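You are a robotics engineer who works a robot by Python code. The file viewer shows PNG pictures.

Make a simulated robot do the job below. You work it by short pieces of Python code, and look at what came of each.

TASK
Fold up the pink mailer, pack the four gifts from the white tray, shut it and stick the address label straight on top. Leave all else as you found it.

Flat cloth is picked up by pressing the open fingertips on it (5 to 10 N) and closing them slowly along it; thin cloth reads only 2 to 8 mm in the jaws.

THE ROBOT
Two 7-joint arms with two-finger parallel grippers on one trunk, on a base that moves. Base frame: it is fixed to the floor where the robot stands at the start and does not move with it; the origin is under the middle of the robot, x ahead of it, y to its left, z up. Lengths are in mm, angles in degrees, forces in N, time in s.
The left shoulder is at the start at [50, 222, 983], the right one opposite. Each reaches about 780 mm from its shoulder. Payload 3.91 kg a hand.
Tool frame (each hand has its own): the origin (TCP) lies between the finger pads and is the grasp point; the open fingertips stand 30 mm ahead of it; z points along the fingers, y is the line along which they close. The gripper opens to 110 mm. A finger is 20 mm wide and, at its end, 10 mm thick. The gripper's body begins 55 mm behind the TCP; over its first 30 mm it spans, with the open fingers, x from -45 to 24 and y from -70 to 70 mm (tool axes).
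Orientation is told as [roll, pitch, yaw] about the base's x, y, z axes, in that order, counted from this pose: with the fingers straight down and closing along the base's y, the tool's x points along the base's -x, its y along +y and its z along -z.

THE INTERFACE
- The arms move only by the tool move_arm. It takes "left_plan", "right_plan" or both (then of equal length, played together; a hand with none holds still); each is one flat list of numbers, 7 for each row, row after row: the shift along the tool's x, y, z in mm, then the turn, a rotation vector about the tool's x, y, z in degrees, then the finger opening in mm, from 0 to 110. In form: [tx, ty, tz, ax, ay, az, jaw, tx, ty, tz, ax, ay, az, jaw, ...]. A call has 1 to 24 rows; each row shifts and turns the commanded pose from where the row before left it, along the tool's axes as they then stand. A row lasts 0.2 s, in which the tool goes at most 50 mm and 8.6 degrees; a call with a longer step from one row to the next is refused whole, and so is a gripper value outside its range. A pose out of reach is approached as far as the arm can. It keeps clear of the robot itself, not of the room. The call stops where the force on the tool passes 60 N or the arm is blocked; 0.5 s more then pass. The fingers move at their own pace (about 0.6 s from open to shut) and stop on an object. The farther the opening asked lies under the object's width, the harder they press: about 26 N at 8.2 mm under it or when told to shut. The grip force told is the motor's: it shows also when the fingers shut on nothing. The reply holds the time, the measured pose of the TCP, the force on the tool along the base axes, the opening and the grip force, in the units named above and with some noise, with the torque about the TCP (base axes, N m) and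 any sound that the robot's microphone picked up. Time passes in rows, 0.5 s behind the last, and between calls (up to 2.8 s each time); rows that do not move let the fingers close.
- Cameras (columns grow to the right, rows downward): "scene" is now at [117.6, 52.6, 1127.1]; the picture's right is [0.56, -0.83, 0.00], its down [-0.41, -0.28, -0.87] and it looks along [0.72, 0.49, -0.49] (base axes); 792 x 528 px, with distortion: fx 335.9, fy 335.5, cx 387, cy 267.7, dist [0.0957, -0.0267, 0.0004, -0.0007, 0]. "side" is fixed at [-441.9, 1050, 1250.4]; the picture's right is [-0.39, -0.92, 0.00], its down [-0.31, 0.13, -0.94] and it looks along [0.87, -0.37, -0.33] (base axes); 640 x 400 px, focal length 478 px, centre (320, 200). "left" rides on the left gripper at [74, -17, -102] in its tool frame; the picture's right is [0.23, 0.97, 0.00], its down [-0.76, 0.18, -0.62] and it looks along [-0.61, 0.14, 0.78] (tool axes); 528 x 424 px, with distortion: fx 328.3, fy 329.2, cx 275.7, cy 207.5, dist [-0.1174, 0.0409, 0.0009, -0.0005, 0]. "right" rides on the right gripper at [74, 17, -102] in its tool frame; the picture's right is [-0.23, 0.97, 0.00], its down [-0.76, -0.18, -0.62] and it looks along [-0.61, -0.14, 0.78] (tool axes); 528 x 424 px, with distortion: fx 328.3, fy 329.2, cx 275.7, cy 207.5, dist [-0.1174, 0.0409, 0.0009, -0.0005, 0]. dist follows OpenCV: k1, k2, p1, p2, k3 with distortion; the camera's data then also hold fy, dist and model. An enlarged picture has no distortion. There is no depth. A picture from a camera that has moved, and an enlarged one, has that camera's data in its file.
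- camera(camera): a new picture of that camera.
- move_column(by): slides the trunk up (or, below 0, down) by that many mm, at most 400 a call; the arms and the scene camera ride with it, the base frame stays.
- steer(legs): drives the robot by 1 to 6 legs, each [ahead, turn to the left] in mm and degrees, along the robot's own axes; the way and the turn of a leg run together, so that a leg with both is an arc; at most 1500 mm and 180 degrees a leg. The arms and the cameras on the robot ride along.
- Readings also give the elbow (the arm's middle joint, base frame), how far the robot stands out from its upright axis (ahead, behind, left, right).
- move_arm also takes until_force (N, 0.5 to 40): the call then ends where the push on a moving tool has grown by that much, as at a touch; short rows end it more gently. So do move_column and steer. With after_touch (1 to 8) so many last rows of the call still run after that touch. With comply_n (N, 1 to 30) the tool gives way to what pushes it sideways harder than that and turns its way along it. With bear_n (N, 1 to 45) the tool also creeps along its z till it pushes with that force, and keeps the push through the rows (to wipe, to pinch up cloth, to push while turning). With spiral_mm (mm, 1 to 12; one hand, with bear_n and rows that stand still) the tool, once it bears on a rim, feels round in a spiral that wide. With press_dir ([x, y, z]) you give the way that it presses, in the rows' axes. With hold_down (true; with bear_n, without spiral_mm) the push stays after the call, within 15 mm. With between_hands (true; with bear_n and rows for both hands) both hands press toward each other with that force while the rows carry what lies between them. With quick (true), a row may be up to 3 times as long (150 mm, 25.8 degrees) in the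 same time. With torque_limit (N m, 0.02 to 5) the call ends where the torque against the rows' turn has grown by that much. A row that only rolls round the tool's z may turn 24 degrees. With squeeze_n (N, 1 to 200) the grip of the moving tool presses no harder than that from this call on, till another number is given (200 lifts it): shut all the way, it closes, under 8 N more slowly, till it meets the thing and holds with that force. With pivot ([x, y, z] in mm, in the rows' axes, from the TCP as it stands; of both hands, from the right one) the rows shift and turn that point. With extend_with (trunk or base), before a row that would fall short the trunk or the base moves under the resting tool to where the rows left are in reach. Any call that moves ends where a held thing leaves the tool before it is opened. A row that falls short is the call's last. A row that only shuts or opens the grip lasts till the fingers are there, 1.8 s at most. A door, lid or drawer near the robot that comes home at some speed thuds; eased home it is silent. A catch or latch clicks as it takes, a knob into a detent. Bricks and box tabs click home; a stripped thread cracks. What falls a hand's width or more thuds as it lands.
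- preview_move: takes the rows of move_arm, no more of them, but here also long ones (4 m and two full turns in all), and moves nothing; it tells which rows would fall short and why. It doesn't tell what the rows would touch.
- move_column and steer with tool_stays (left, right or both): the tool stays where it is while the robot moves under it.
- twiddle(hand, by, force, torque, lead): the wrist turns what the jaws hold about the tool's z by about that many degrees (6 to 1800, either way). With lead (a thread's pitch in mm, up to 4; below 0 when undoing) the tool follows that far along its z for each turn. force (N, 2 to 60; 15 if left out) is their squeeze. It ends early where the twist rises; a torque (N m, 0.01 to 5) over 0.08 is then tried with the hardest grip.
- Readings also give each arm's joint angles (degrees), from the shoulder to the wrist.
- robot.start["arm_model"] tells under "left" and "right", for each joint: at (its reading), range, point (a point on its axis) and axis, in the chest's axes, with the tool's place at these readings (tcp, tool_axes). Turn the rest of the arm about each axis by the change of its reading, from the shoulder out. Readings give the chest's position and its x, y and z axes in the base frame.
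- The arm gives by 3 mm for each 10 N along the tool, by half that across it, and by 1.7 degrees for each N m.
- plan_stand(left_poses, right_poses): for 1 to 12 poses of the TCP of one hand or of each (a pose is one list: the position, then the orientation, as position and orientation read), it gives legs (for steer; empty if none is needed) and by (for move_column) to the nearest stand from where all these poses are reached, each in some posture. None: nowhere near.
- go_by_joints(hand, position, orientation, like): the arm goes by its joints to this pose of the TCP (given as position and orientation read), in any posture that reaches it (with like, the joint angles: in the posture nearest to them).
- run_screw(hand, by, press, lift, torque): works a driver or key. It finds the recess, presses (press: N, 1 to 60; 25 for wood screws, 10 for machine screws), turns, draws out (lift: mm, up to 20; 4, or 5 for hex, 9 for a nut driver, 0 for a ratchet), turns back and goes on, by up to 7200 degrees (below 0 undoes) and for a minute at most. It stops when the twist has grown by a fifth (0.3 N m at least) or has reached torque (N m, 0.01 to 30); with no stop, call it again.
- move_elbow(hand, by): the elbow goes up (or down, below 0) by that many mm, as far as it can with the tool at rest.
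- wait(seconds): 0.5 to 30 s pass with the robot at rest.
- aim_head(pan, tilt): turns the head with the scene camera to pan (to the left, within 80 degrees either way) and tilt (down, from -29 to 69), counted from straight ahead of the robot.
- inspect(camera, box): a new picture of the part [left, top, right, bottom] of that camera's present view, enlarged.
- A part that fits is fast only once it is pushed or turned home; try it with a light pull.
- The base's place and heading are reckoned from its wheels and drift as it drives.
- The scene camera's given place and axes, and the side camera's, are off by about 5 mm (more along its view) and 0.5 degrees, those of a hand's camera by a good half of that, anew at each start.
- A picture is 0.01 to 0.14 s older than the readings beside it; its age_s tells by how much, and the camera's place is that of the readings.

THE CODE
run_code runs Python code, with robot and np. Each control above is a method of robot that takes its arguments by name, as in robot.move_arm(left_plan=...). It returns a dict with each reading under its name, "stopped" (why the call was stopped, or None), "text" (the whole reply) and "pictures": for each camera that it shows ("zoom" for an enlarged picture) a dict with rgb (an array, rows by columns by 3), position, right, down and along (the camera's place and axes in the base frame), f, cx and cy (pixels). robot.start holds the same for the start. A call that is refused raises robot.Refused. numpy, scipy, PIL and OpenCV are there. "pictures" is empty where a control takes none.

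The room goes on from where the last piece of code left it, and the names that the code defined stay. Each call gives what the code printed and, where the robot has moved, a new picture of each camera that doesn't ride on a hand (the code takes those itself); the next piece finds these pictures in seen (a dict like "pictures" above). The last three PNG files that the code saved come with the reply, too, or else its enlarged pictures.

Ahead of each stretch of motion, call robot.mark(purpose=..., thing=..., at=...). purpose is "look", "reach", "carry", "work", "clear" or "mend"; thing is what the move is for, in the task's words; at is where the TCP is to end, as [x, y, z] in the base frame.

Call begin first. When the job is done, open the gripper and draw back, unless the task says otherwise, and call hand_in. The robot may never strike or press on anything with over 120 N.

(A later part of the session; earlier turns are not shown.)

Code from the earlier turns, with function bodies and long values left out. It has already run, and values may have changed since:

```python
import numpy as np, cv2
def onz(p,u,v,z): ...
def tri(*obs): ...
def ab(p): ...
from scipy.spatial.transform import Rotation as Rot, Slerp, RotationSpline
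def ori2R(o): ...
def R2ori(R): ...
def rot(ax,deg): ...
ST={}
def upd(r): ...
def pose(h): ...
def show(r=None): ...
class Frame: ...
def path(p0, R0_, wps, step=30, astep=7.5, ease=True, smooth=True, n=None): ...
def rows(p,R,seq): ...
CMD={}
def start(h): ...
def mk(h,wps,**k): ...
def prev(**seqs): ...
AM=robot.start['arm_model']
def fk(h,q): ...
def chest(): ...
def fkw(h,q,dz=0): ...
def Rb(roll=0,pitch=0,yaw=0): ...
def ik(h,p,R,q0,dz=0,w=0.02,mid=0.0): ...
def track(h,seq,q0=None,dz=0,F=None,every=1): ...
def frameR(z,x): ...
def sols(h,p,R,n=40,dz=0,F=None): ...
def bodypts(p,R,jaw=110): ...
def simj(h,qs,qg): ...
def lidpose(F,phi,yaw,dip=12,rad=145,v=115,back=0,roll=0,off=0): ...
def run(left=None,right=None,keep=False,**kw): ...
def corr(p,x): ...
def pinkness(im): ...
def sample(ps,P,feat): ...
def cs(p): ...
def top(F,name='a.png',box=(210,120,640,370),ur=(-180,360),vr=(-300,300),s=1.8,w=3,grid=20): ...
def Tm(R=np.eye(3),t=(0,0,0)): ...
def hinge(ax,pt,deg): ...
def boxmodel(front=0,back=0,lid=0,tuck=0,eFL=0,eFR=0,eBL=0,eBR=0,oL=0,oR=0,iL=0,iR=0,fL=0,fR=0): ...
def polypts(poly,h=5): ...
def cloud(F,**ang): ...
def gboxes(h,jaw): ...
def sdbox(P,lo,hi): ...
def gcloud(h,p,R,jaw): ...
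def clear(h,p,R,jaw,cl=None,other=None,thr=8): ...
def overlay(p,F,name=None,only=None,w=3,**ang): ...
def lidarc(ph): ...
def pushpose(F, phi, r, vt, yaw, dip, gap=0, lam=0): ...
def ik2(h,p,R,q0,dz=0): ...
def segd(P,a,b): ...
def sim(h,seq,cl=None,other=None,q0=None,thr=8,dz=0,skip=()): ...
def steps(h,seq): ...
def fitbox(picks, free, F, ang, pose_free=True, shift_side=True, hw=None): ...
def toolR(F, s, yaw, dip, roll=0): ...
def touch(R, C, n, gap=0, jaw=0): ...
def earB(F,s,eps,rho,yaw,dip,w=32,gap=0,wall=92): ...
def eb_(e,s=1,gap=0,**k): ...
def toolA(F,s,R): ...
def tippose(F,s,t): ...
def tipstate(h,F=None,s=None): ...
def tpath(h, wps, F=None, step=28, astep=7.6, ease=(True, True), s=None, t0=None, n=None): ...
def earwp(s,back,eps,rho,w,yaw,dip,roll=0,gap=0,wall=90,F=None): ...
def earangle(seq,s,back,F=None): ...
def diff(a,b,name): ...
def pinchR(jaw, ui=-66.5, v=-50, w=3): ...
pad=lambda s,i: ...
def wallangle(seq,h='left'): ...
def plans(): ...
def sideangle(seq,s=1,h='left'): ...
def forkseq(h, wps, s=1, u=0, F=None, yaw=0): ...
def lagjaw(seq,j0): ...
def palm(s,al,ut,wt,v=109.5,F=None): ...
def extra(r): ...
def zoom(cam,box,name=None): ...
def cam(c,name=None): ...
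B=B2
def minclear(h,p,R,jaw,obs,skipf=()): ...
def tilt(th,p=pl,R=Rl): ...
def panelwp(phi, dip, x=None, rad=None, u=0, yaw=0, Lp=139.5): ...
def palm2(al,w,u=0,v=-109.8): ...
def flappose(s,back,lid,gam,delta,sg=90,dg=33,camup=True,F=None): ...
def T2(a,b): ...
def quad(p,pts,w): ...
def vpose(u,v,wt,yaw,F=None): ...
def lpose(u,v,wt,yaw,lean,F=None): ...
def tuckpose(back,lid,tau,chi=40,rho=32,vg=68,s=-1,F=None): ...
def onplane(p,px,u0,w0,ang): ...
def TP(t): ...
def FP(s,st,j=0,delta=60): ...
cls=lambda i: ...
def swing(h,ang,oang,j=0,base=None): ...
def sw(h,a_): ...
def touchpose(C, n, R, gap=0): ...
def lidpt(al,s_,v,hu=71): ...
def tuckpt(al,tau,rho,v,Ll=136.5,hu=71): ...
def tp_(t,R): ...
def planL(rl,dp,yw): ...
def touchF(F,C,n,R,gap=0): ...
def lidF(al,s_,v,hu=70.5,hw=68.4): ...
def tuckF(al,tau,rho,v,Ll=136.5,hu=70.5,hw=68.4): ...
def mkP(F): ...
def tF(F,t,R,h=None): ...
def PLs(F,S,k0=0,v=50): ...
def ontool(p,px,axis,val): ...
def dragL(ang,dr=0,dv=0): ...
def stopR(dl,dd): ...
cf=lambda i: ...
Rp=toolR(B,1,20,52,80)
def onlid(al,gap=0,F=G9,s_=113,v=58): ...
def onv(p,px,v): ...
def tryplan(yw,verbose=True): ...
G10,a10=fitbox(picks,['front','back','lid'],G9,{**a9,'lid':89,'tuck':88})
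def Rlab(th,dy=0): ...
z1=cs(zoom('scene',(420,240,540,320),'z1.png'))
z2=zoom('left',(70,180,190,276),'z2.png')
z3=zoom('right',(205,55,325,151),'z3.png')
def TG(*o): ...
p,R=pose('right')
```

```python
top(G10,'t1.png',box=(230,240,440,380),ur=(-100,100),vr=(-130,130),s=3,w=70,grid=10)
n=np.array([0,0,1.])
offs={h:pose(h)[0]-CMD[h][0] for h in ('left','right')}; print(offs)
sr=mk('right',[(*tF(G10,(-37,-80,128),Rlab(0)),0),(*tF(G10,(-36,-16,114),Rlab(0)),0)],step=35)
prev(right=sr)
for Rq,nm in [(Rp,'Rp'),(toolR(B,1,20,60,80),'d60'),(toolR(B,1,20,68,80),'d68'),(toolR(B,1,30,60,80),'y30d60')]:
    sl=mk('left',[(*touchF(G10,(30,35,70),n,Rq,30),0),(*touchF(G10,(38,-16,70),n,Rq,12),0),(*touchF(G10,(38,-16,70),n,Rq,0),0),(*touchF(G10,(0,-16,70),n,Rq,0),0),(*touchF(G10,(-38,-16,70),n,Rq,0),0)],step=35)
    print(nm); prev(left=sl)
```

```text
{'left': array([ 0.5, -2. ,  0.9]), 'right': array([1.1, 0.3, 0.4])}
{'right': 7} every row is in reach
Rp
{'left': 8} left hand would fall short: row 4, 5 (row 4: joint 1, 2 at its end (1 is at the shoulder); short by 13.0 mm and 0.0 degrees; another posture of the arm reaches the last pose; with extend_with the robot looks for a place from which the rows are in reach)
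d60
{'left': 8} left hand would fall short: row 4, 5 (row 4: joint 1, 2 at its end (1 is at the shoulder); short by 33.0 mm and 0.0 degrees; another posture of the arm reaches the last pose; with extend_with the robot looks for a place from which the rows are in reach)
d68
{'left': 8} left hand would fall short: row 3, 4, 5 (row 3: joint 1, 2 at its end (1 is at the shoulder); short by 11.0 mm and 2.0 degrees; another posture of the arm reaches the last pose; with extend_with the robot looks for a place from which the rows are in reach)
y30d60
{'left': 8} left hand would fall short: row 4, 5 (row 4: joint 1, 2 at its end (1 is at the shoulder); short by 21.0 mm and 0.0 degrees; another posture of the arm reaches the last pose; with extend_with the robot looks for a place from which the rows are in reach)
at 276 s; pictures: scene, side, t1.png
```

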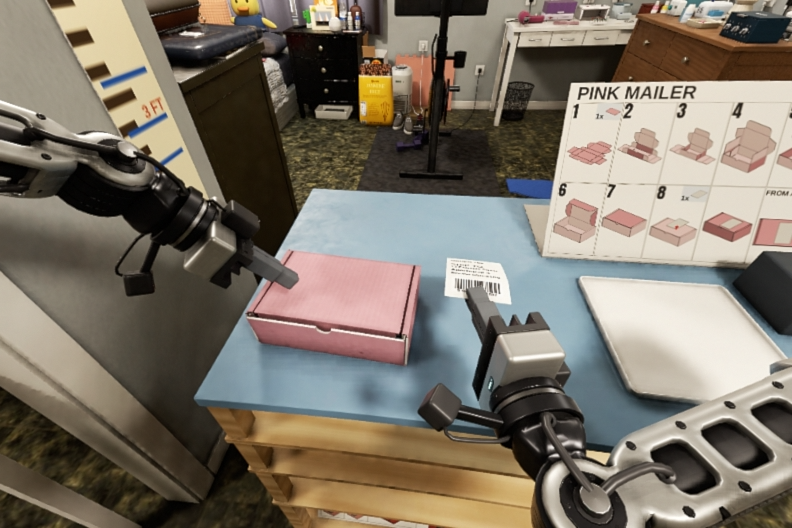

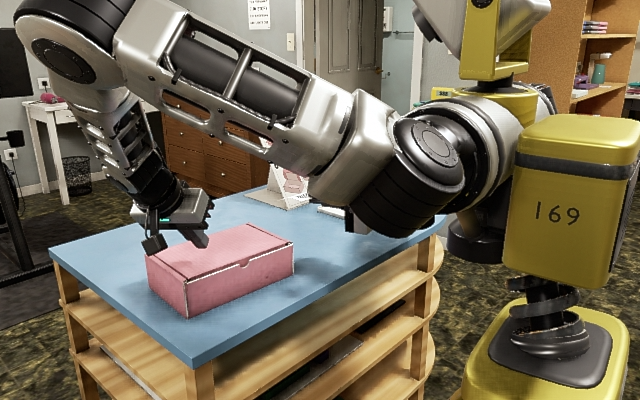

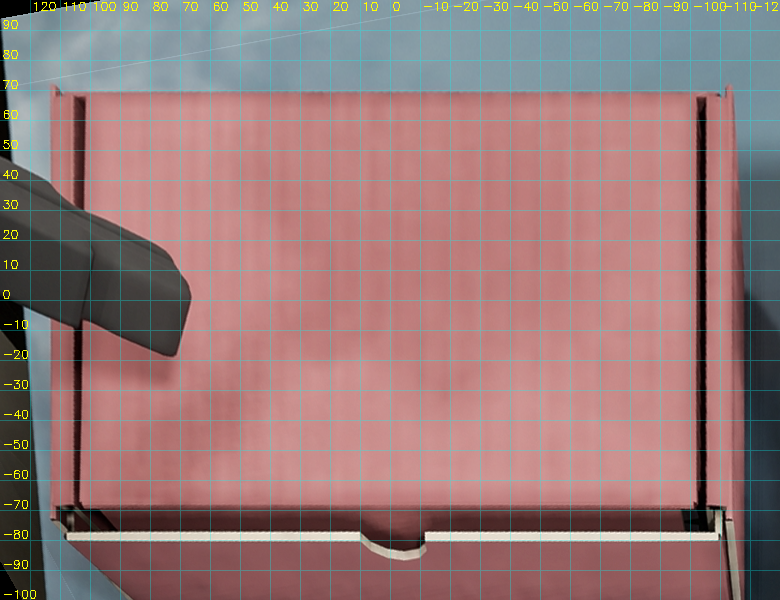

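```python
import io,contextlib
def pv(**seqs):
    kw={h+'_plan':rows(*start(h),s) for h,s in seqs.items()}
    return robot.preview_move(**kw)['text']
for yaw,dip,roll in [(20,45,80),(20,40,80),(35,52,80),(35,45,80),(45,50,80),(35,45,60),(45,45,60),(45,55,60),(55,50,60),(35,52,50),(20,45,60)]:
    Rq=toolR(B,1,yaw,dip,roll)
    sl=mk('left',[(*touchF(G10,(25,40,70),n,Rq,30),0),(*touchF(G10,(38,-16,70),n,Rq,12),0),(*touchF(G10,(38,-16,70),n,Rq,-3),0),(*touchF(G10,(0,-16,70),n,Rq,-3),0),(*touchF(G10,(-38,-16,70),n,Rq,-3),0)],step=35)
    print(yaw,dip,roll,len(sl),pv(left=sl)[:150])
```

```text
20 45 80 8 left hand would fall short: row 4, 5 (row 4: joint 1, 2 at its end (1 is at the shoulder); short by 7.0 mm and 0.0 degrees; another posture of the arm
20 40 80 7 left hand would fall short: row 4 (row 4: joint 1, 2 at its end (1 is at the shoulder); short by 17.0 mm and 0.0 degrees; another posture of the arm r
35 52 80 8 left hand would fall short: row 5, 7 (row 5: joint 1, 2, 7 at its end (1 is at the shoulder); short by 24.0 mm and 0.0 degrees; another posture of the
35 45 80 8 left hand would fall short: row 5, 8 (row 5: joint 1, 2 at its end (1 is at the shoulder); short by 8.0 mm and 0.0 degrees; another posture of the arm
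45 50 80 9 left hand would fall short: row 5, 6, 8 (row 5: joint 2, 7 at its end (1 is at the shoulder); short by 37.0 mm and 1.0 degrees; another posture of the
35 45 60 10 left hand would fall short: row 7 (row 7: joint 1, 2, 7 at its end (1 is at the shoulder); short by 12.0 mm and 0.0 degrees; another posture of the ar
45 45 60 11 left hand would fall short: row 7, 8 (row 7: joint 2, 7 at its end (1 is at the shoulder); short by 23.0 mm and 1.0 degrees; another posture of the ar
45 55 60 12 left hand would fall short: row 6, 7, 8, 9 (row 6: joint 2, 7 at its end (1 is at the shoulder); short by 9.0 mm and 5.0 degrees; another posture of t
55 50 60 13 left hand would fall short: row 6, 7, 8, 9, 10 (row 6: joint 2, 7 at its end (1 is at the shoulder); short by 4.0 mm and 2.0 degrees; another posture 
35 52 50 12 left hand would fall short: row 7, 8, 9 (row 7: joint 2, 7 at its end (1 is at the shoulder); short by 5.0 mm and 1.0 degrees; another posture of the 
20 45 60 9 left hand would fall short: row 6 (row 6: joint 1, 2 at its end (1 is at the shoulder); short by 27.0 mm and 0.0 degrees; another posture of the arm r
at 276 s; pictures: scene, side
```

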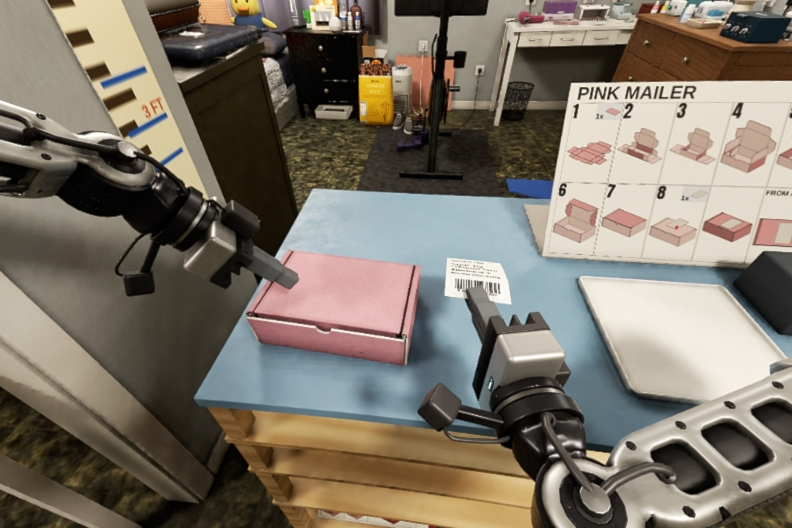

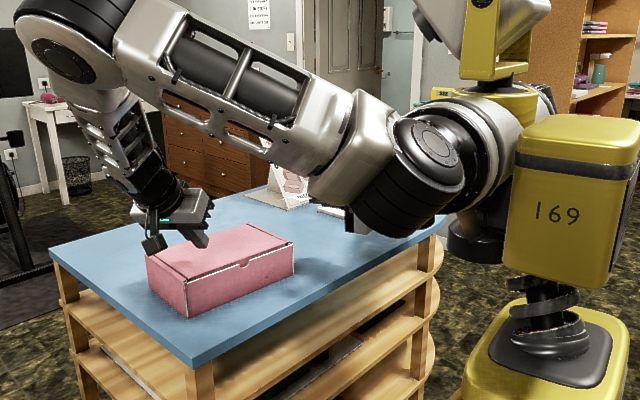

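```python
print(AM['left']['range'])
q=np.array(ST['left_joint angles']); print(q, [B.inv(x).round(0) for x in fkw('left',q,0)[2]])
from scipy.optimize import least_squares
lo,hi=np.array(AM['left']['range'],float).T
def ikfix(h,p,R,q0,k,val):
    def f(q):
        o=fkw(h,q,0); return np.r_[o[0]-p,np.degrees(Rot.from_matrix(o[1]@R.T).as_rotvec())*3,(q[k]-val)*3]
    r_=least_squares(f,q0); return r_.x,np.abs(r_.fun).max()
for nm,(p,R) in [('now',CMD['left']),('far',touchF(G10,(38,-16,70),n,Rp,0)),('mid',touchF(G10,(0,-16,70),n,Rp,0)),('near',touchF(G10,(-38,-16,70),n,Rp,0))]:
    qq=q.copy(); print(nm)
    for j3 in (20,25,30,35,40,45,50,60,70):
        qq,e=ikfix('left',p,R,qq,2,j3); print('  ',qq.round(0),round(e,1),B.inv(fkw('left',qq,0)[2][3]).round(0))
```

```text
[[-66.0, 170.0], [-23.0, 147.0], [-147.0, 147.0], [2.0, 144.0], [-164.0, 164.0], [-115.0, 115.0], [-172.0, 172.0]]
[-49.6 141.2  25.6 106.2 -12.7  27.8 112.5] [array([-429.,   20.,  314.]), array([-436.,   84.,  314.]), array([-389.,  145.,  359.]), array([-264.,  283.,  454.]), array([-190.,  255.,  403.]), array([-64., 170., 279.]), array([-52., 138., 236.])]
now
   [-47. 146.  20. 106.   1.  27. 101.] 0.0 [-259.  266.  470.]
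   [-49. 141.  25. 106. -12.  28. 111.] 0.0 [-264.  283.  455.]
   [-52. 137.  30. 106. -22.  29. 120.] 0.0 [-269.  296.  440.]
   [-55. 134.  35. 106. -31.  31. 127.] 0.0 [-273.  307.  425.]
   [-58. 131.  40. 106. -39.  33. 133.] 0.0 [-276.  316.  411.]
   [-61. 129.  45. 106. -45.  35. 137.] 0.0 [-279.  323.  398.]
   [-65. 127.  50. 106. -50.  37. 141.] 0.0 [-282.  329.  385.]
   [-72. 124.  60. 106. -57.  42. 146.] 0.0 [-286.  337.  361.]
   [-80. 122.  70. 106. -63.  46. 149.] 0.0 [-289.  342.  339.]
far
   [-57. 169.  20.  90.  30.  29.  88.] 0.0 [-187.  163.  457.]
   [-59. 164.  25.  90.  18.  27.  97.] 0.0 [-188.  182.  448.]
   [-61. 161.  30.  90.   5.  26. 107.] 0.0 [-190.  199.  437.]
   [-63. 157.  35.  90.  -8.  26. 116.] 0.0 [-192.  215.  425.]
   [-66. 154.  40.  90. -19.  27. 125.] 0.0 [-194.  228.  412.]
   [-69. 152.  45.  90. -30.  29. 132.] 0.0 [-196.  239.  399.]
   [-71. 149.  50.  90. -38.  31. 138.] 0.0 [-198.  249.  386.]
   [-78. 146.  60.  90. -52.  35. 147.] 0.0 [-202.  264.  359.]
   [-84. 143.  70.  90. -62.  40. 152.] 0.0 [-206.  273.  332.]
mid
   [-53. 165.  20. 101.  33.  23.  83.] 0.0 [-201.  179.  472.]
   [-55. 160.  25. 101.  16.  21.  96.] 0.0 [-204.  201.  460.]
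   [-58. 156.  30. 101.  -1.  20. 110.] 0.0 [-206.  220.  447.]
   [-60. 152.  35. 101. -16.  21. 123.] 0.0 [-209.  237.  433.]
   [-63. 149.  40. 101. -30.  23. 133.] 0.0 [-212.  251.  418.]
   [-66. 146.  45. 101. -40.  25. 142.] 0.0 [-214.  262.  403.]
   [-70. 144.  50. 101. -49.  27. 148.] 0.0 [-217.  272.  389.]
   [-77. 140.  60. 101. -61.  33. 155.] 0.0 [-222.  286.  360.]
   [-84. 137.  70. 101. -70.  39. 160.] 0.0 [-226.  295.  332.]
near
   [-50. 161.  20. 110.  35.  18.  78.] 0.0 [-217.  198.  481.]
   [-53. 156.  25. 110.  13.  15.  97.] 0.0 [-220.  221.  467.]
   [-55. 151.  30. 110. -11.  15. 118.] 0.0 [-223.  242.  451.]
   [-58. 147.  35. 110. -30.  17. 134.] 0.0 [-227.  258.  435.]
   [-61. 144.  40. 110. -44.  20. 146.] 0.0 [-230.  272.  419.]
   [-65. 141.  45. 110. -54.  23. 153.] 0.0 [-233.  283.  403.]
   [-68. 138.  50. 110. -61.  26. 158.] 0.0 [-236.  293.  388.]
   [-76. 134.  60. 110. -71.  32. 164.] 0.0 [-242.  306.  358.]
   [-84. 132.  70. 110. -77.  38. 167.] 0.0 [-247.  314.  331.]
at 276 s; pictures: none, as the robot has not moved
```

```python
def margin(h,p,R,q0,dz=0):
    lo,hi=np.array(AM[h]['range'],float).T
    def f(q):
        a,S,_=fkw(h,q,dz); m=np.minimum(q-lo,hi-q); return np.r_[a-p,200*Rot.from_matrix(S@R.T).as_rotvec(),0.002*(q-q0),0.05*np.maximum(0,15-m)]
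    s_=least_squares(f,q0); return s_.x,np.minimum(s_.x-lo,hi-s_.x).min()
res=[]
for yaw in (10,20,30,40,50,60):
  for dip in (25,32,40,48):
    for roll in (50,65,80,95):
        Rq=toolR(B,1,yaw,dip,roll)
        qq,m=margin('left',*touchF(G10,(36,-12,70),n,Rq,-3),q)
        res.append((round(m,1),yaw,dip,roll,qq.round(0)))
res.sort(key=lambda x:-x[0])
for x in res[:25]: print(x)
for dz in (-60,60):
    print(dz,margin('left',*touchF(G10,(36,-12,70),n,Rp,-3),q,dz))
```

```text
(np.float64(-0.5), 40, 40, 65, array([-66., 147.,  39., 105.,   4.,  -2., 126.]))
(np.float64(-0.5), 40, 40, 80, array([-67., 147.,  39., 105.,  -4.,  -2., 118.]))
(np.float64(-0.5), 50, 40, 95, array([-67., 148.,  39., 109.,  13., -14.,  94.]))
(np.float64(-0.6), 40, 40, 50, array([-67., 147.,  39., 105.,  10.,  -1., 134.]))
(np.float64(-0.7), 50, 40, 50, array([-67., 148.,  40., 109.,  16., -14., 136.]))
(np.float64(-0.7), 50, 40, 80, array([-67., 148.,  40., 110.,  14., -15., 108.]))
(np.float64(-0.8), 40, 40, 95, array([-67., 147.,  39., 104., -14.,  -1., 113.]))
(np.float64(-0.8), 50, 40, 65, array([-67., 148.,  40., 110.,  15., -15., 122.]))
(np.float64(-1.4), 30, 40, 65, array([-67., 147.,  38.,  99.,  10.,  11., 112.]))
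(np.float64(-1.5), 30, 40, 50, array([-67., 147.,  38.,  98.,  10.,  12., 128.]))
(np.float64(-1.5), 30, 40, 80, array([-68., 147.,  38.,  99.,  11.,  11.,  96.]))
(np.float64(-1.9), 30, 40, 95, array([-68., 147.,  38.,  98.,  11.,  12.,  81.]))
(np.float64(-2.1), 30, 48, 80, array([-67., 149.,  42.,  97., -34.,  16., 143.]))
(np.float64(-2.1), 50, 32, 65, array([-68., 147.,  37., 112., -23., -21., 157.]))
(np.float64(-2.1), 50, 32, 95, array([-68., 147.,  36., 111., -26., -20., 129.]))
(np.float64(-2.1), 60, 40, 95, array([-67., 149.,  42., 113.,  18., -27.,  97.]))
(np.float64(-2.2), 30, 48, 95, array([-67., 149.,  42.,  96., -32.,  17., 126.]))
(np.float64(-2.2), 50, 32, 80, array([-68., 147.,  36., 112., -24., -21., 142.]))
(np.float64(-2.2), 50, 48, 95, array([-66., 149.,  43., 106.,  62., -16.,  47.]))
(np.float64(-2.4), 50, 48, 80, array([-66., 149.,  44., 107.,  61., -17.,  64.]))
(np.float64(-2.4), 60, 40, 50, array([-67., 149.,  42., 113.,  19., -27., 141.]))
(np.float64(-2.5), 50, 48, 50, array([-66., 149.,  44., 106.,  63., -17.,  92.]))
(np.float64(-2.5), 50, 48, 65, array([-66., 150.,  44., 107.,  61., -17.,  79.]))
(np.float64(-2.5), 60, 40, 80, array([-68., 150.,  42., 113.,  18., -28., 112.]))
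(np.float64(-2.6), 30, 48, 65, array([-66., 150.,  41.,  97., -32.,  16., 157.]))
-60 (array([-62.9, 148.3,  48.9,  91.8, -33.8,  35.4, 139. ]), np.float64(-1.3456200354615646))
60 (array([-75.1, 154.7,  40.3,  86.5, -18.8,  22.8, 118.7]), np.float64(-9.050916211064063))
at 276 s; pictures: none, as the robot has not moved
```

```python
for C in [(30,5),(28,10),(34,0)]:
  for yaw,dip,roll in [(20,52,80),(20,45,80),(30,44,80),(35,42,80)]:
    Rq=toolR(B,1,yaw,dip,roll)
    sl=mk('left',[(*touchF(G10,(15,50,70),n,Rq,30),0),(*touchF(G10,(*C,70),n,Rq,12),0),(*touchF(G10,(*C,70),n,Rq,-4),0)],step=20)
    print(C,yaw,dip,roll,len(sl),pv(left=sl)[:120])
qr=np.array(ST['right_joint angles'])
for th in (0,10,20,30,40,50):
    for dy in (0,15):
        Rq=Rlab(th,dy)
        for u in (-38,38):
            qq,m=margin('right',*touchF(G10,(u,-16,70),n,Rq,-3),qr); print(th,dy,u,qq.round(0),round(m,1))
```

```text
(30, 5) 20 52 80 7 left hand would fall short: row 6, 7 (row 6: joint 1, 2 at its end (1 is at the shoulder); short by 7.0 mm and 0.0 degre
(30, 5) 20 45 80 7 left hand would fall short: row 7 (row 7: joint 1, 2 at its end (1 is at the shoulder); short by 10.0 mm and 0.0 degrees
(30, 5) 30 44 80 7 every row is in reach
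(30, 5) 35 42 80 7 every row is in reach
(28, 10) 20 52 80 7 left hand would fall short: row 7 (row 7: joint 1, 2 at its end (1 is at the shoulder); short by 12.0 mm and 0.0 degrees
(28, 10) 20 45 80 7 left hand would fall short: row 7 (row 7: joint 1, 2 at its end (1 is at the shoulder); short by 5.0 mm and 0.0 degrees;
(28, 10) 30 44 80 7 every row is in reach
(28, 10) 35 42 80 7 every row is in reach
(34, 0) 20 52 80 8 left hand would fall short: row 6, 7, 8 (row 6: joint 1, 2 at its end (1 is at the shoulder); short by 5.0 mm and 0.0 de
(34, 0) 20 45 80 8 left hand would fall short: row 7, 8 (row 7: joint 1, 2 at its end (1 is at the shoulder); short by 8.0 mm and 0.0 degre
(34, 0) 30 44 80 7 every row is in reach
(34, 0) 35 42 80 7 every row is in reach
0 0 -38 [  68.    0. -118.  104.  -22. -105. -159.] 10.0
0 0 38 [  71.    5. -115.   96.  -21.  -91. -157.] 14.9
0 15 -38 [  71.   10. -121.  111.  -30.  -89. -157.] 14.9
0 15 38 [  70.   16. -113.  102.  -31.  -73. -157.] 15.0
10 0 -38 [  71.    2. -114.  108.  -10. -102. -157.] 13.0
10 0 38 [  75.    6. -112.  100.   -8.  -88. -157.] 14.9
10 15 -38 [  76.   11. -118.  115.  -16.  -86. -157.] 14.9
10 15 38 [  77.   16. -114.  105.  -16.  -70. -157.] 15.0
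20 0 -38 [  74.    3. -109.  111.    2.  -98. -157.] 14.9
20 0 38 [  79.    8. -109.  102.    5.  -83. -157.] 14.9
20 15 -38 [  80.   12. -114.  117.   -2.  -81. -157.] 14.9
20 15 38 [  84.   16. -114.  107.    0.  -65. -157.] 14.9
30 0 -38 [  77.    5. -104.  112.   14.  -93. -157.] 14.9
30 0 38 [  84.    8. -108.  102.   19.  -77. -157.] 14.9
30 15 -38 [  86.   12. -112.  117.   13.  -74. -157.] 14.9
30 15 38 [  92.   14. -116.  106.   16.  -58. -157.] 14.9
40 0 -38 [  81.    7. -101.  111.   27.  -86. -157.] 14.9
40 0 38 [  91.    9. -109.  100.   34.  -69. -157.] 14.8
40 15 -38 [  93.   12. -112.  115.   29.  -66. -157.] 14.9
40 15 38 [ 102.   11. -121.  103.   34.  -48. -157.] 14.9
50 0 -38 [  87.    9. -101.  108.   42.  -78. -157.] 14.8
50 0 38 [ 102.    6. -117.   96.   53.  -56. -157.] 14.7
50 15 -38 [ 104.    9. -117.  111.   47.  -53. -157.] 14.8
50 15 38 [ 114.    3. -133.   97.   56.  -30. -158.] 14.0
at 276 s; pictures: scene, side
```

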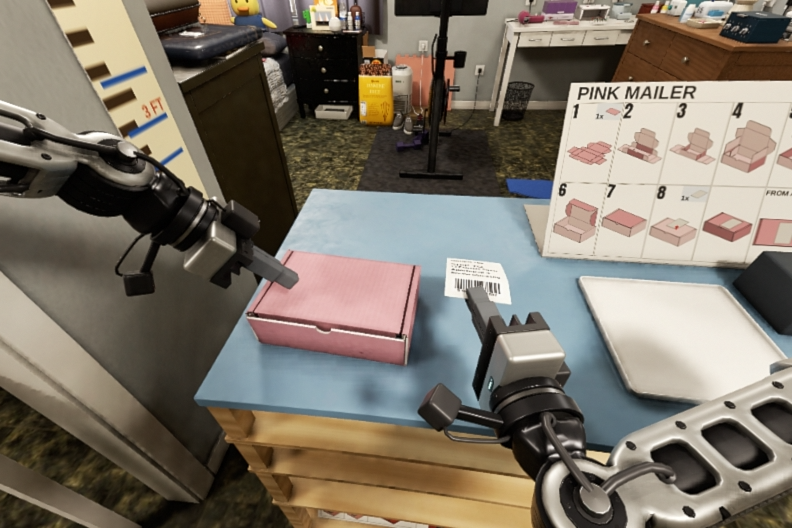

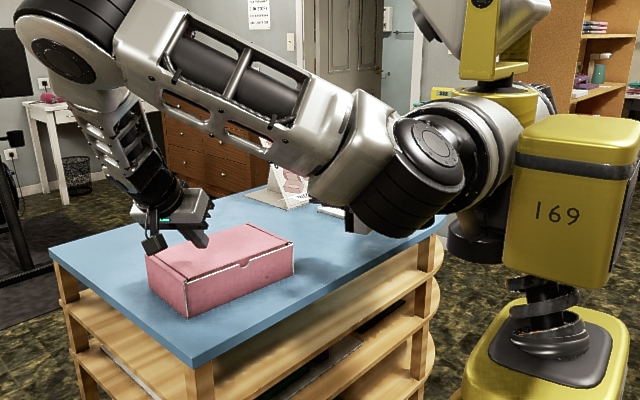

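```python
Rq=toolR(B,1,33,44,80)
cl=cloud(G10,**a10)
sr=mk('right',[(*tF(G10,(-37,-80,128),Rlab(0),'right'),0),(*tF(G10,(-35,-15.5,113),Rlab(0),'right'),0)],step=35)
sl=mk('left',[(*touchF(G10,(20,50,70),n,Rq,28),0)],n=len(sr))
print(pv(left=sl,right=sr))
def both(sl,sr,thr=10):
    N=max(len(sl),len(sr)); L=list(sl)+[sl[-1]]*(N-len(sl)); R_=list(sr)+[sr[-1]]*(N-len(sr))
    sim('left',L,cl,other=lambda i:('right',*R_[i]),thr=thr); sim('right',R_,cl,other=lambda i:('left',*L[i]),thr=thr)
both(sl,sr)
sr2=path(*sr[-1][:2],[(*tF(G10,(-35.5,-15.5,101),Rlab(0),'right'),0),(*tF(G10,(-42,-15.5,86),Rlab(9),'right'),0)],step=6)
sl2=path(*sl[-1][:2],[(*touchF(G10,(33,2,70),n,Rq,14),0),(*touchF(G10,(34,0,70),n,Rq,0),0)],n=len(sr2))
both(sl2,sr2,thr=14)
print(pv(left=sl+sl2,right=sr+sr2))
```

```text
every row is in reach
l 0 ['j2=140'] 
l 5 ['j1=-58'] 
l 6 ['j1=-59'] [-59. 138.  35. 102. -17.  18. 124.]
r 0 ['j7=-167'] 
r 1 ['j6=-108'] 
r 2 ['j6=-110'] 
r 3 ['j6=-111'] 
r 4 ['j6=-110'] 
r 5 ['j6=-109'] 
r 6 ['j6=-108'] [  78.   -2. -120.  109.  -12. -108. -155.]
l 0 ['j2=142'] 
l 1 ['j2=144'] 
l 2 ['j2=146'] 
l 3 ['j2=147'] 
l 4 ['lid/f+ 7', 'j2=147'] 
l 5 ['lid/f+ -1', 'j2=147'] [-65. 147.  38. 100. -15.  10. 125.]
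r 0 ['j7=-167'] 
r 2 ['lid/F- 13', 'tuck/F- 13'] 
r 3 ['front/F- 11', 'lid/F- 9', 'tuck/F- 9'] 
r 4 ['front/F- 7', 'lid/f- 7', 'tuck/F- 7'] 
r 5 ['front/F- 5', 'lid/f- 4', 'tuck/F- 8'] [  77.   -1. -118.  110.   -5. -105. -153.]
every row is in reach
at 276 s; pictures: scene, side
```

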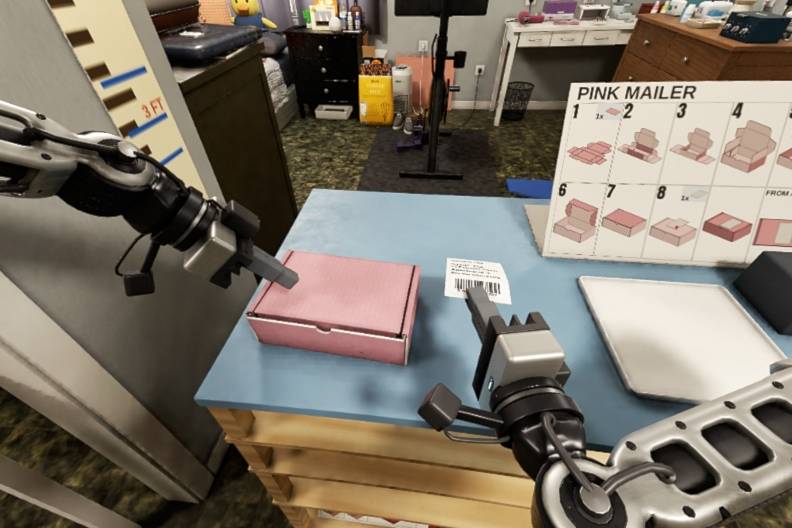

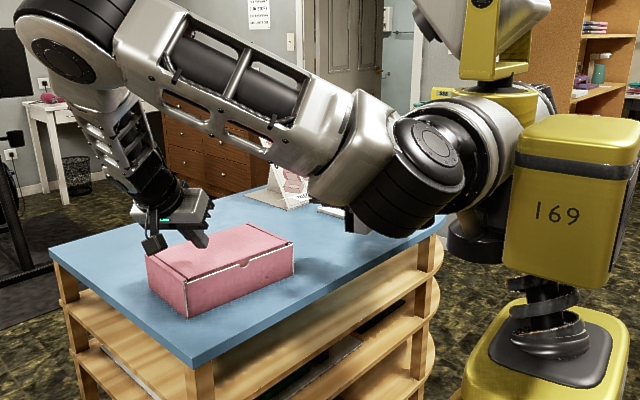

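```python
robot.mark(purpose='carry',thing='address label',at=[float(x) for x in sr[-1][0]])
r=run(left=sl,right=sr,keep=True)
z1=cs(zoom('scene',(280,230,430,330),'z1.png'))
z3=zoom('right',(205,55,325,151),'z3.png')
pl=cam('left','l1.png')
```

```text
stopped: None
  > left joints allow a turn about the tool's z of: [320.0, -80.0]
  > right joints allow a turn about the tool's z of: [230.0, -50.0]
left B [ 22.9  48.2 127.7] oriB [ -9.8 -44.9 -43. ] F [-0.2 -0.4  0.2] M [-0.01, -0.01, -0.03] jaw 0.0 20.1 q [-56.6, 140.9, 31.3, 103.1, -6.5, 16.2, 115.0]
right B [-57.3 -29.6 114.5] oriB [ 87.5   0.4 -76.3] F [-0.3 -0.2 -0.4] M [0.01, 0.02, 0.01] jaw 0.1 25.6 q [61.7, 5.1, -106.6, 109.1, -29.1, -102.3, -172.1]
t 278.1 chest [-6.8, 590.1, 1114.4]
at 278 s; pictures: scene, side, z1.png, z3.png, l1.png
```

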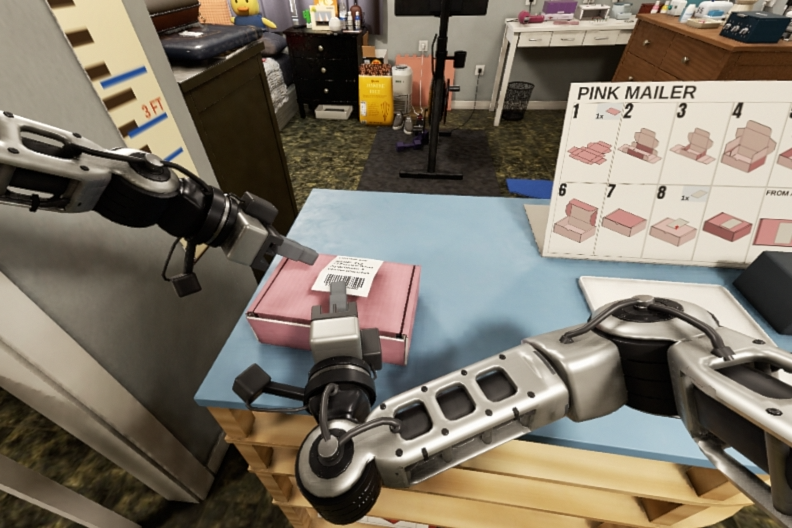

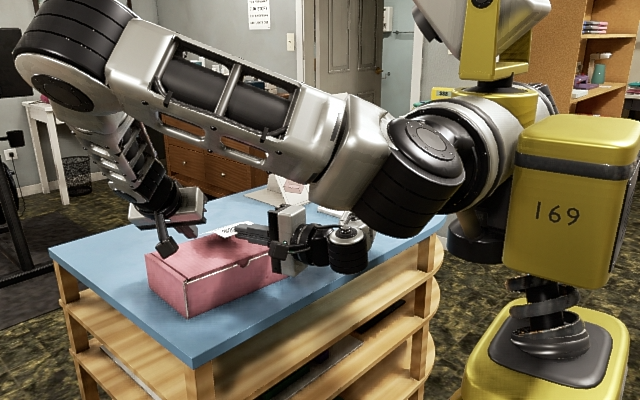

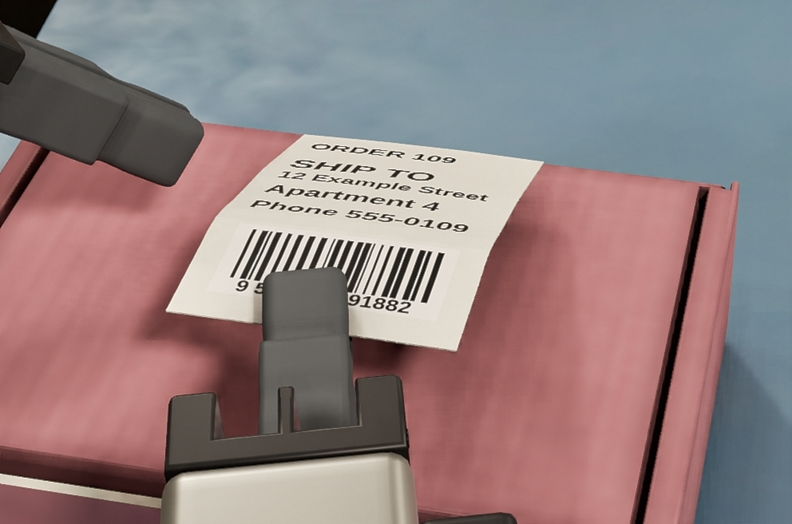

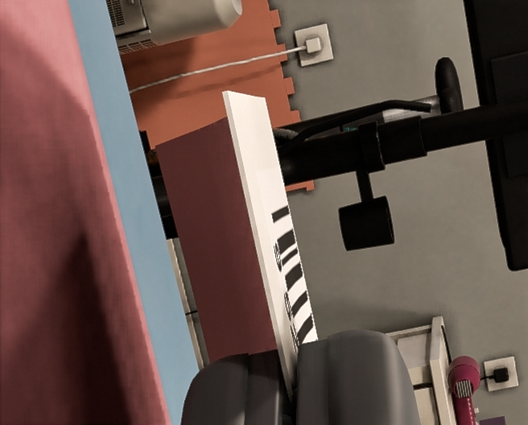

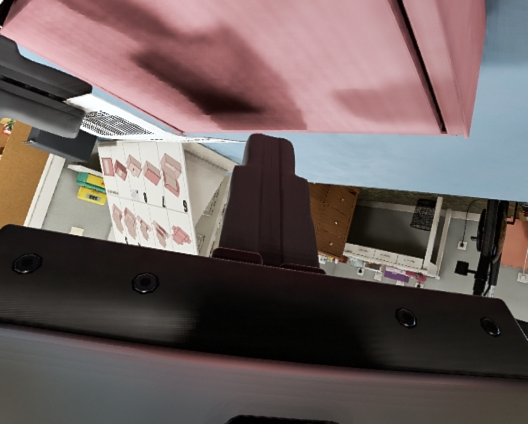

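```python
p,R=pose('right'); tp=G10.inv(p+30*R[:,2]); print('tip',tp)
def PG(z,q,w): return G10.inv(onz(z,*q,G10.o[2]+w))
def ang(a,b): d=a-b; return round(float(np.degrees(np.arctan2(-d[0],d[1]))),2)
a,b=PG(z1,(166,312),tp[2]),PG(z1,(457,351),tp[2]); print('near',a,b,ang(a,b))
fl=TG((z1,304,134),(z3,157,145)); print(fl)
c,d=PG(z1,(304,134),fl[0][2]),PG(z1,(544,161),fl[0][2]); print('far',c,d,ang(c,d))
print('sides',np.degrees(np.arctan2(*(c-a)[1::-1])),np.degrees(np.arctan2(*(d-b)[1::-1])))
e,f=PG(z1,(205,124),70),PG(z1,(698,183),70); print('lid back',e,f,ang(e,f))
e,f=PG(z1,(698,183),70),PG(z1,(636,520),70); print('lid right',e,f,np.degrees(np.arctan2(*(e-f)[1::-1])))
offs={h:pose(h)[0]-CMD[h][0] for h in ('left','right')}; print(offs)
```

```text
tip [-38.7 -15.6 111.7]
near [-50.7  19.6 111.7] [-50.3 -56.1 111.7] 0.29
(array([58.1, 21.3, 80.8]), [1.1, 1.1])
far [57.5 20.1 80.8] [ 58.4 -55.6  80.8] 0.69
sides 0.2658712881825854 0.2802871882098892
lid back [68.6 57.9 70. ] [  68.9 -101.7   70. ] 0.11
lid right [  68.9 -101.7   70. ] [ -61.6 -103.5   70. ] 0.7949988817707943
{'left': array([-1.7, -1.2, -0.2]), 'right': array([-2.3, -1.1, -0.9])}
at 278 s; pictures: none, as the robot has not moved
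```

```python
sr=mk('right',[(*tF(G10,(-39.5,-13.8,101.5),Rlab(0),'right'),0),(*tF(G10,(-43.5,-13.8,86.5),Rlab(9),'right'),0)],step=6)
def tl(C,gap): 
    p_,R_=touchF(G10,C,n,Rq,gap); return p_-offs['left'],R_
sl=mk('left',[(*tl((28,22,70),27),0),(*tl((34,0,70),9),0)],n=len(sr))
t=pv(left=sl,right=sr); print(len(sr),t); both(sl,sr,6)
if t=='every row is in reach':
    robot.mark(purpose='carry',thing='address label',at=[float(x) for x in sr[-1][0]])
    r=run(left=sl,right=sr,keep=True)
    z1=cs(zoom('scene',(280,230,430,330),'z1.png'))
    z3=zoom('right',(175,40,335,168),'z3.png')
    pl=cam('left','l1.png')
```

```text
5 every row is in reach
l 0 ['j2=142'] 
l 1 ['j2=144'] 
l 2 ['j2=145'] 
l 3 ['j2=147'] 
l 4 ['j2=147'] [-64. 147.  38. 100. -16.  11. 127.]
r 0 ['j7=-166'] 
r 4 [] [  77.   -1. -117.  110.   -5. -104. -153.]
stopped: None
  > left joints allow a turn about the tool's z of: [320.0, -40.0]
  > right joints allow a turn about the tool's z of: [200.0, -50.0]
left B [ 36.8  -2.4 110.4] oriB [ -9.8 -44.9 -43. ] F [-0.5 -0.8  0.5] M [0.0, 0.0, 0.02] jaw 0.0 20.3 q [-64.0, 146.8, 38.7, 100.4, -20.7, 11.3, 131.6]
right B [-60.2 -27.5  93. ] oriB [ 79.2   3.1 -76.5] F [-0.8  0.2  0.2] M [0.01, 0.0, 0.01] jaw 0.1 24.9 q [63.8, 4.4, -107.1, 109.7, -18.5, -101.6, -166.9]
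t 279.5 chest [-7.5, 591.2, 1114.7]
at 280 s; pictures: scene, side, z1.png, z3.png, l1.png
```

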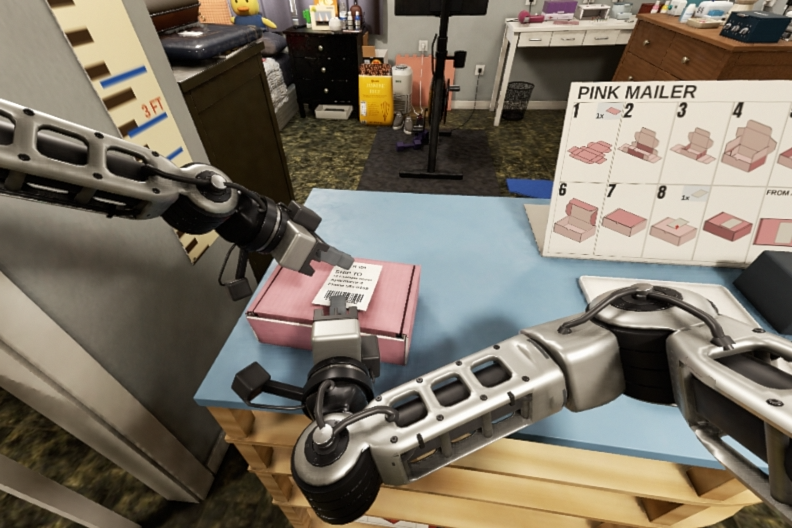

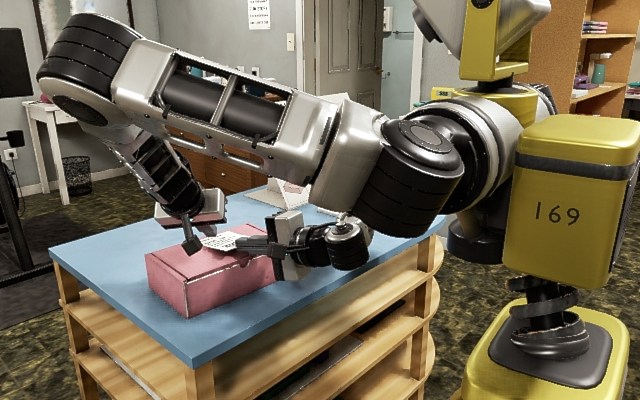

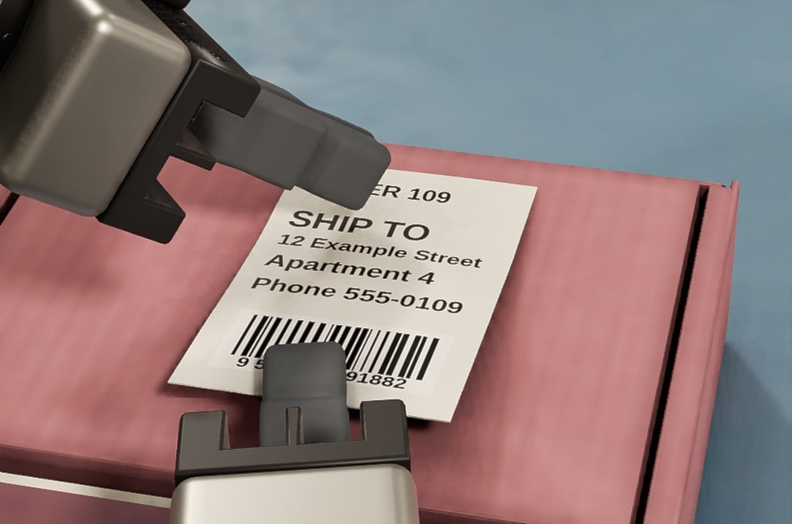

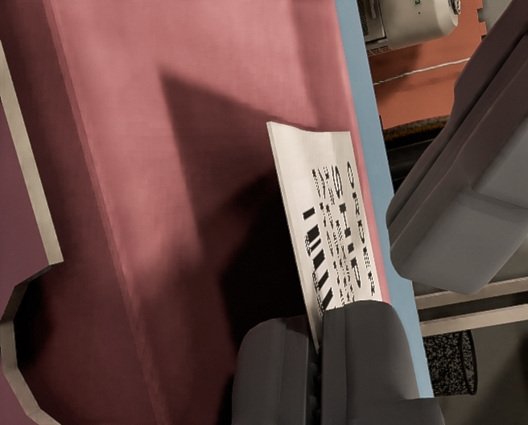

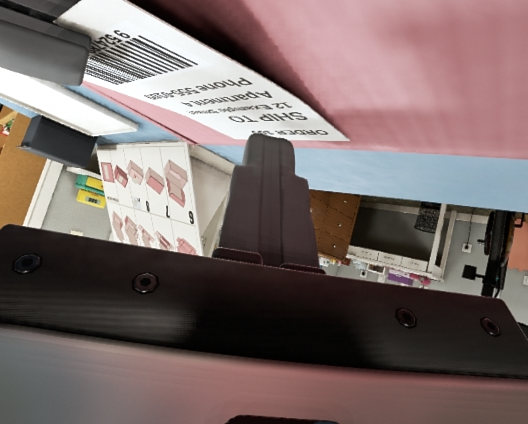

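```python
p,R=pose('right'); tp=G10.inv(p+30*R[:,2]); print('tip',tp)
a,b=PG(z1,(168,383),tp[2]+2),PG(z1,(451,422),tp[2]+2); print('near',a,b,ang(a,b))
c,d=PG(z1,(388,170),70.7),PG(z1,(537,187),70.7); print('far',c,d,ang(c,d))
print('right side',np.degrees(np.arctan2(*(d-b)[1::-1])))
e,f=PG(z1,(390,146),70),PG(z1,(699,183),70); print('lid back',e,f,ang(e,f))
p,R=pose('left'); print('left tip',G10.inv(p+30*R[:,2]))
pL,RL=CMD['left']
sl=[(pL-np.array([0,0,k]),RL,0) for k in (4,8,10,12,14,16,18)]
print(pv(left=sl))
```

```text
tip [-42.3 -13.8  85.9]
near [-54.5  21.5  87.9] [-53.9 -54.2  87.9] 0.45
far [56.  -6.5 70.7] [ 56.6 -53.5  70.7] 0.74
right side 0.3292679033341623
lid back [67.9 -3.8 70. ] [  68.1 -102.    70. ] 0.11
left tip [37.6 -7.1 88. ]
left hand would fall short: row 7 (row 7: joint 1, 2 at its end (1 is at the shoulder); short by 4.0 mm and 0.0 degrees; another posture of the arm reaches the last pose; with extend_with the robot looks for a place from which the rows are in reach)
at 280 s; pictures: scene, side
```

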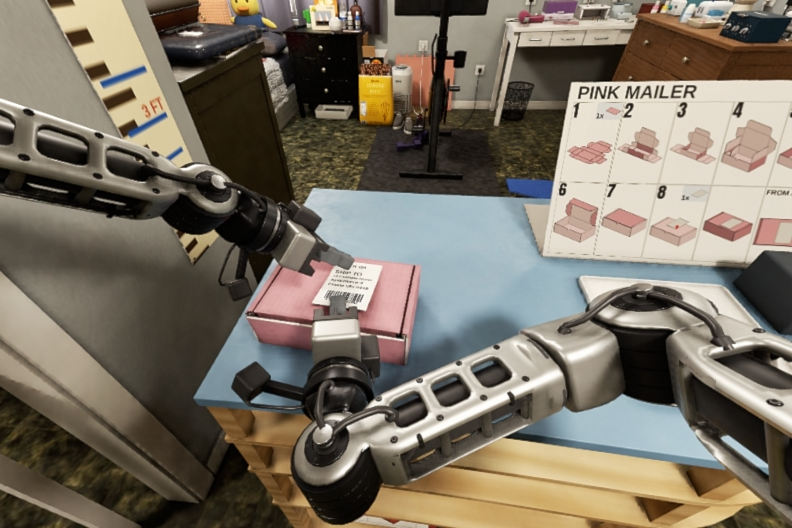

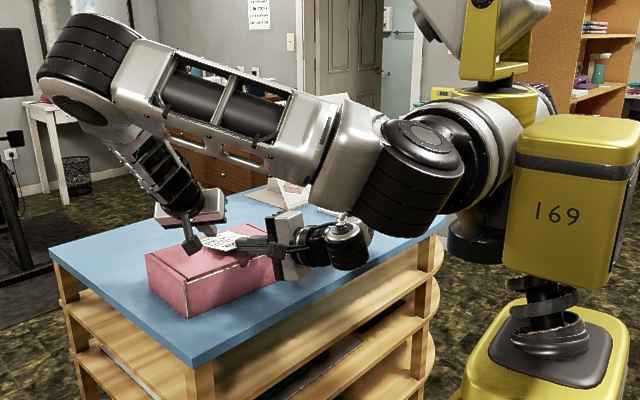

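```python
sl=[(pL+G10.R@np.array([-2.5*min(k,8)/8,2*min(k,8)/8,-k]),RL,0) for k in (4,7,9,10.5,12,13.5,15,16.5)]
t=pv(left=sl); print(t)
if t=='every row is in reach':
    robot.mark(purpose='work',thing='address label',at=[float(x) for x in sl[4][0]])
    r=run(left=sl,keep=True,until_force=6); print(r['text'][:600])
    z1=cs(zoom('scene',(280,230,430,330),'z1.png'))
    z3=zoom('right',(175,40,335,168),'z3.png')
```

```text
every row is in reach
stopped: stopped in row 7 (left hand): the force on the tool changed by as much as was asked; the commanded pose now lies on the row's line, as far along as the tool got
  > left joints allow a turn about the tool's z of: [310.0, -40.0]
  > stopped in row 7 (left hand): the force on the tool changed by as much as was asked; the commanded pose now lies on the row's line, as far along as the tool got
left B [ 35.   -0.7 100.8] oriB [ -9.8 -45.1 -43. ] F [-0.7 -0.5  1. ] M [0.0, -0.01, -0.01] jaw 0.0 20.3 q [-65.4, 146.5, 38.8, 100.5, -20.6, 10.4, 130.4]
right B [-60.2 -27.5  93.5] oriB [ 79.2   3.1 -76.5] F [ 0.7  0.5 -0.9] M [0.03, 0.0, 0.03] jaw 0.2 24.7 q [63.8, 4.4, -107.1, 109.7, -18.6, -101.6, -167.0]
t 281.3 chest [-7.5, 591.1, 1114.8]
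time: 281.3
left_position: [387.8, 923.9, 901.3]
left_orientation: [-9.8, -45.1, -18.7]
left_ft_force: [-0.4, -0.7, 1.0]
left_moment: [0.0, -0.01, -0.01]
left_gripper_width: 0.0
left_gripper_force: 20.3
left_joint angles: [-65.4, 146.5, 38.8, 100.5, -20.6, 10.4, 130.4]
left_elbow: [49.2, 1060.7, 1205.7]
right_position: [312.1, 860.3, 894.0]
right_orientation: [79.2, 3.1, -52.2]
right_ft_force: [0.4, 0.7, -0.9]
right_moment: [0.03, 0.0, 0.03]
right_gripper_width: 0.2
right_gripper_force: 24.7
right_joint angles: [63.8, 4.4, -107.1, 109.7, -18.6, -101.6, -167.0]
right_elbow: [379.4, 552.5, 973.3
at 281 s; pictures: scene, side, z1.png, z3.png
```

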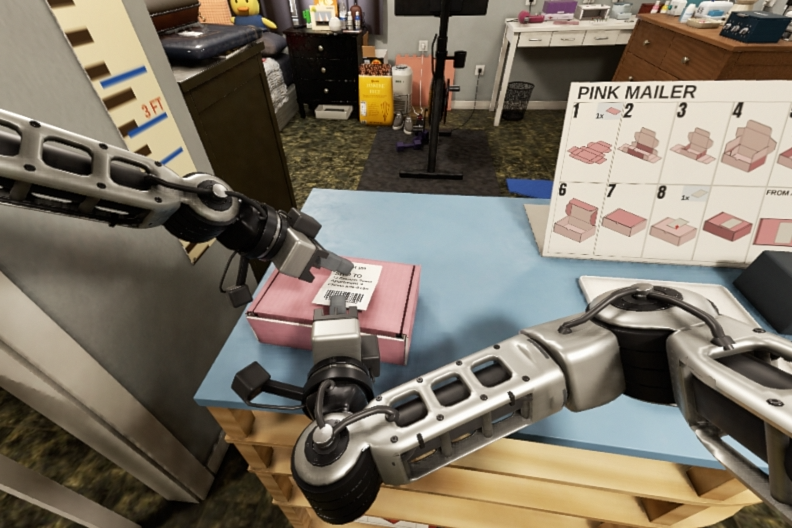

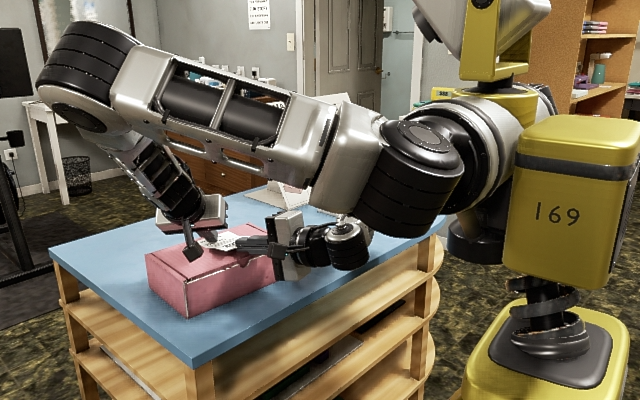

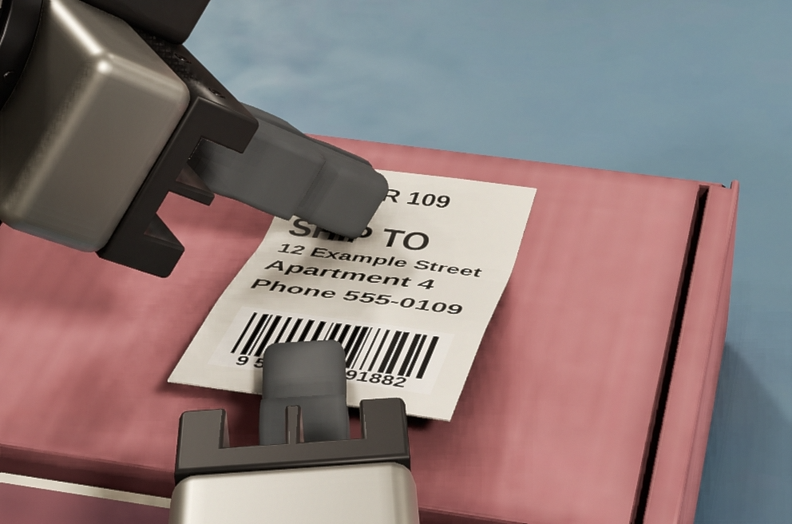

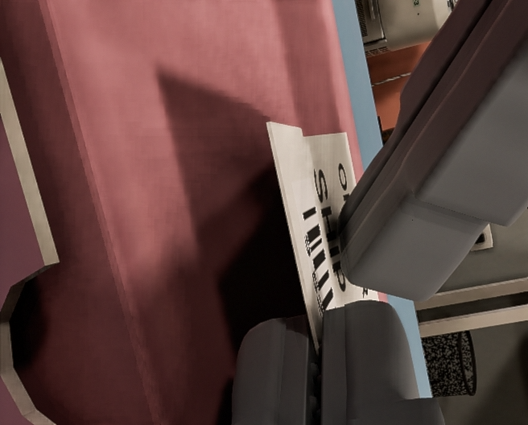

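```python
offs['right']=pose('right')[0]-CMD['right'][0]; print(offs, 'left' in CMD)
pL,RL=start('left'); print(G10.inv(pL+30*RL[:,2]))
pR,RR=CMD['right']; print('cmd tip',G10.inv(pR+30*RR[:,2]))
up=np.array([0,0,1.])
sr=[(pR,RR,0),(pR+2*up,RR,7),(pR+2.5*up,RR,7),(pR+2.5*up,RR,7)]
sr+=path(pR+2.5*up,RR,[(*tF(G10,(-58,-14,89),Rlab(10),'right'),7),(*tF(G10,(-72,-14,92),Rlab(14,2),'right'),7)],step=8)
sl=[(pL-2*up,RL,0)]*len(sr)
t=pv(left=sl,right=sr); print(len(sr),t); sim('right',sr,cl,other=('left',*sl[0]),thr=6)
if t=='every row is in reach':
    robot.mark(purpose='clear',thing='address label',at=[float(x) for x in sr[-1][0]])
    r=run(left=sl,right=sr,keep=True); print([l for l in r['text'].split('\n') if 'sound' in l or 'heard' in l])
    z1=cs(zoom('scene',(280,230,430,330),'z1.png'))
    z3=zoom('right',(175,40,335,168),'z3.png')
    pl=cam('left','l1.png')
```

```text
{'left': array([-1.7, -1.2, -0.2]), 'right': array([-1.2, -0.7, -1.2])} False
[35.7 -5.6 78.4]
cmd tip [-40.9 -13.6  87.4]
9 every row is in reach
r 1 ['front/F- 6', 'lid/f- 5'] 
r 2 ['lid/f- 5'] 
r 3 ['lid/f- 5'] 
r 4 ['front/F- 6', 'lid/f- 5'] 
r 5 ['lid/f- 5'] 
r 6 ['lid/f- 5', 'j6=-107'] 
r 8 [] [  80.   -2. -117.  116.    2. -106. -150.]
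stopped: None
  > left joints allow a turn about the tool's z of: [310.0, -40.0]
  > right joints allow a turn about the tool's z of: [200.0, -50.0]
left B [ 35.   -0.5 100.6] oriB [-10.1 -45.3 -42.9] F [-0.3  0.1  5.5] M [-0.03, -0.09, -0.02] jaw 0.0 20.1 q [-65.9, 146.2, 39.2, 100.4, -20.7, 10.4, 130.0]
right B [-86.5 -25.6 102.7] oriB [ 74.4   4.6 -74.8] F [-0.2  0.3  0.1] M [0.01, 0.01, 0.03] jaw 6.5 0.0 q [68.8, 2.4, -109.1, 115.4, -9.4, -105.3, -162.5]
t 283.6 chest [-7.8, 590.7, 1114.6]
[]
at 284 s; pictures: scene, side, z1.png, z3.png, l1.png
```

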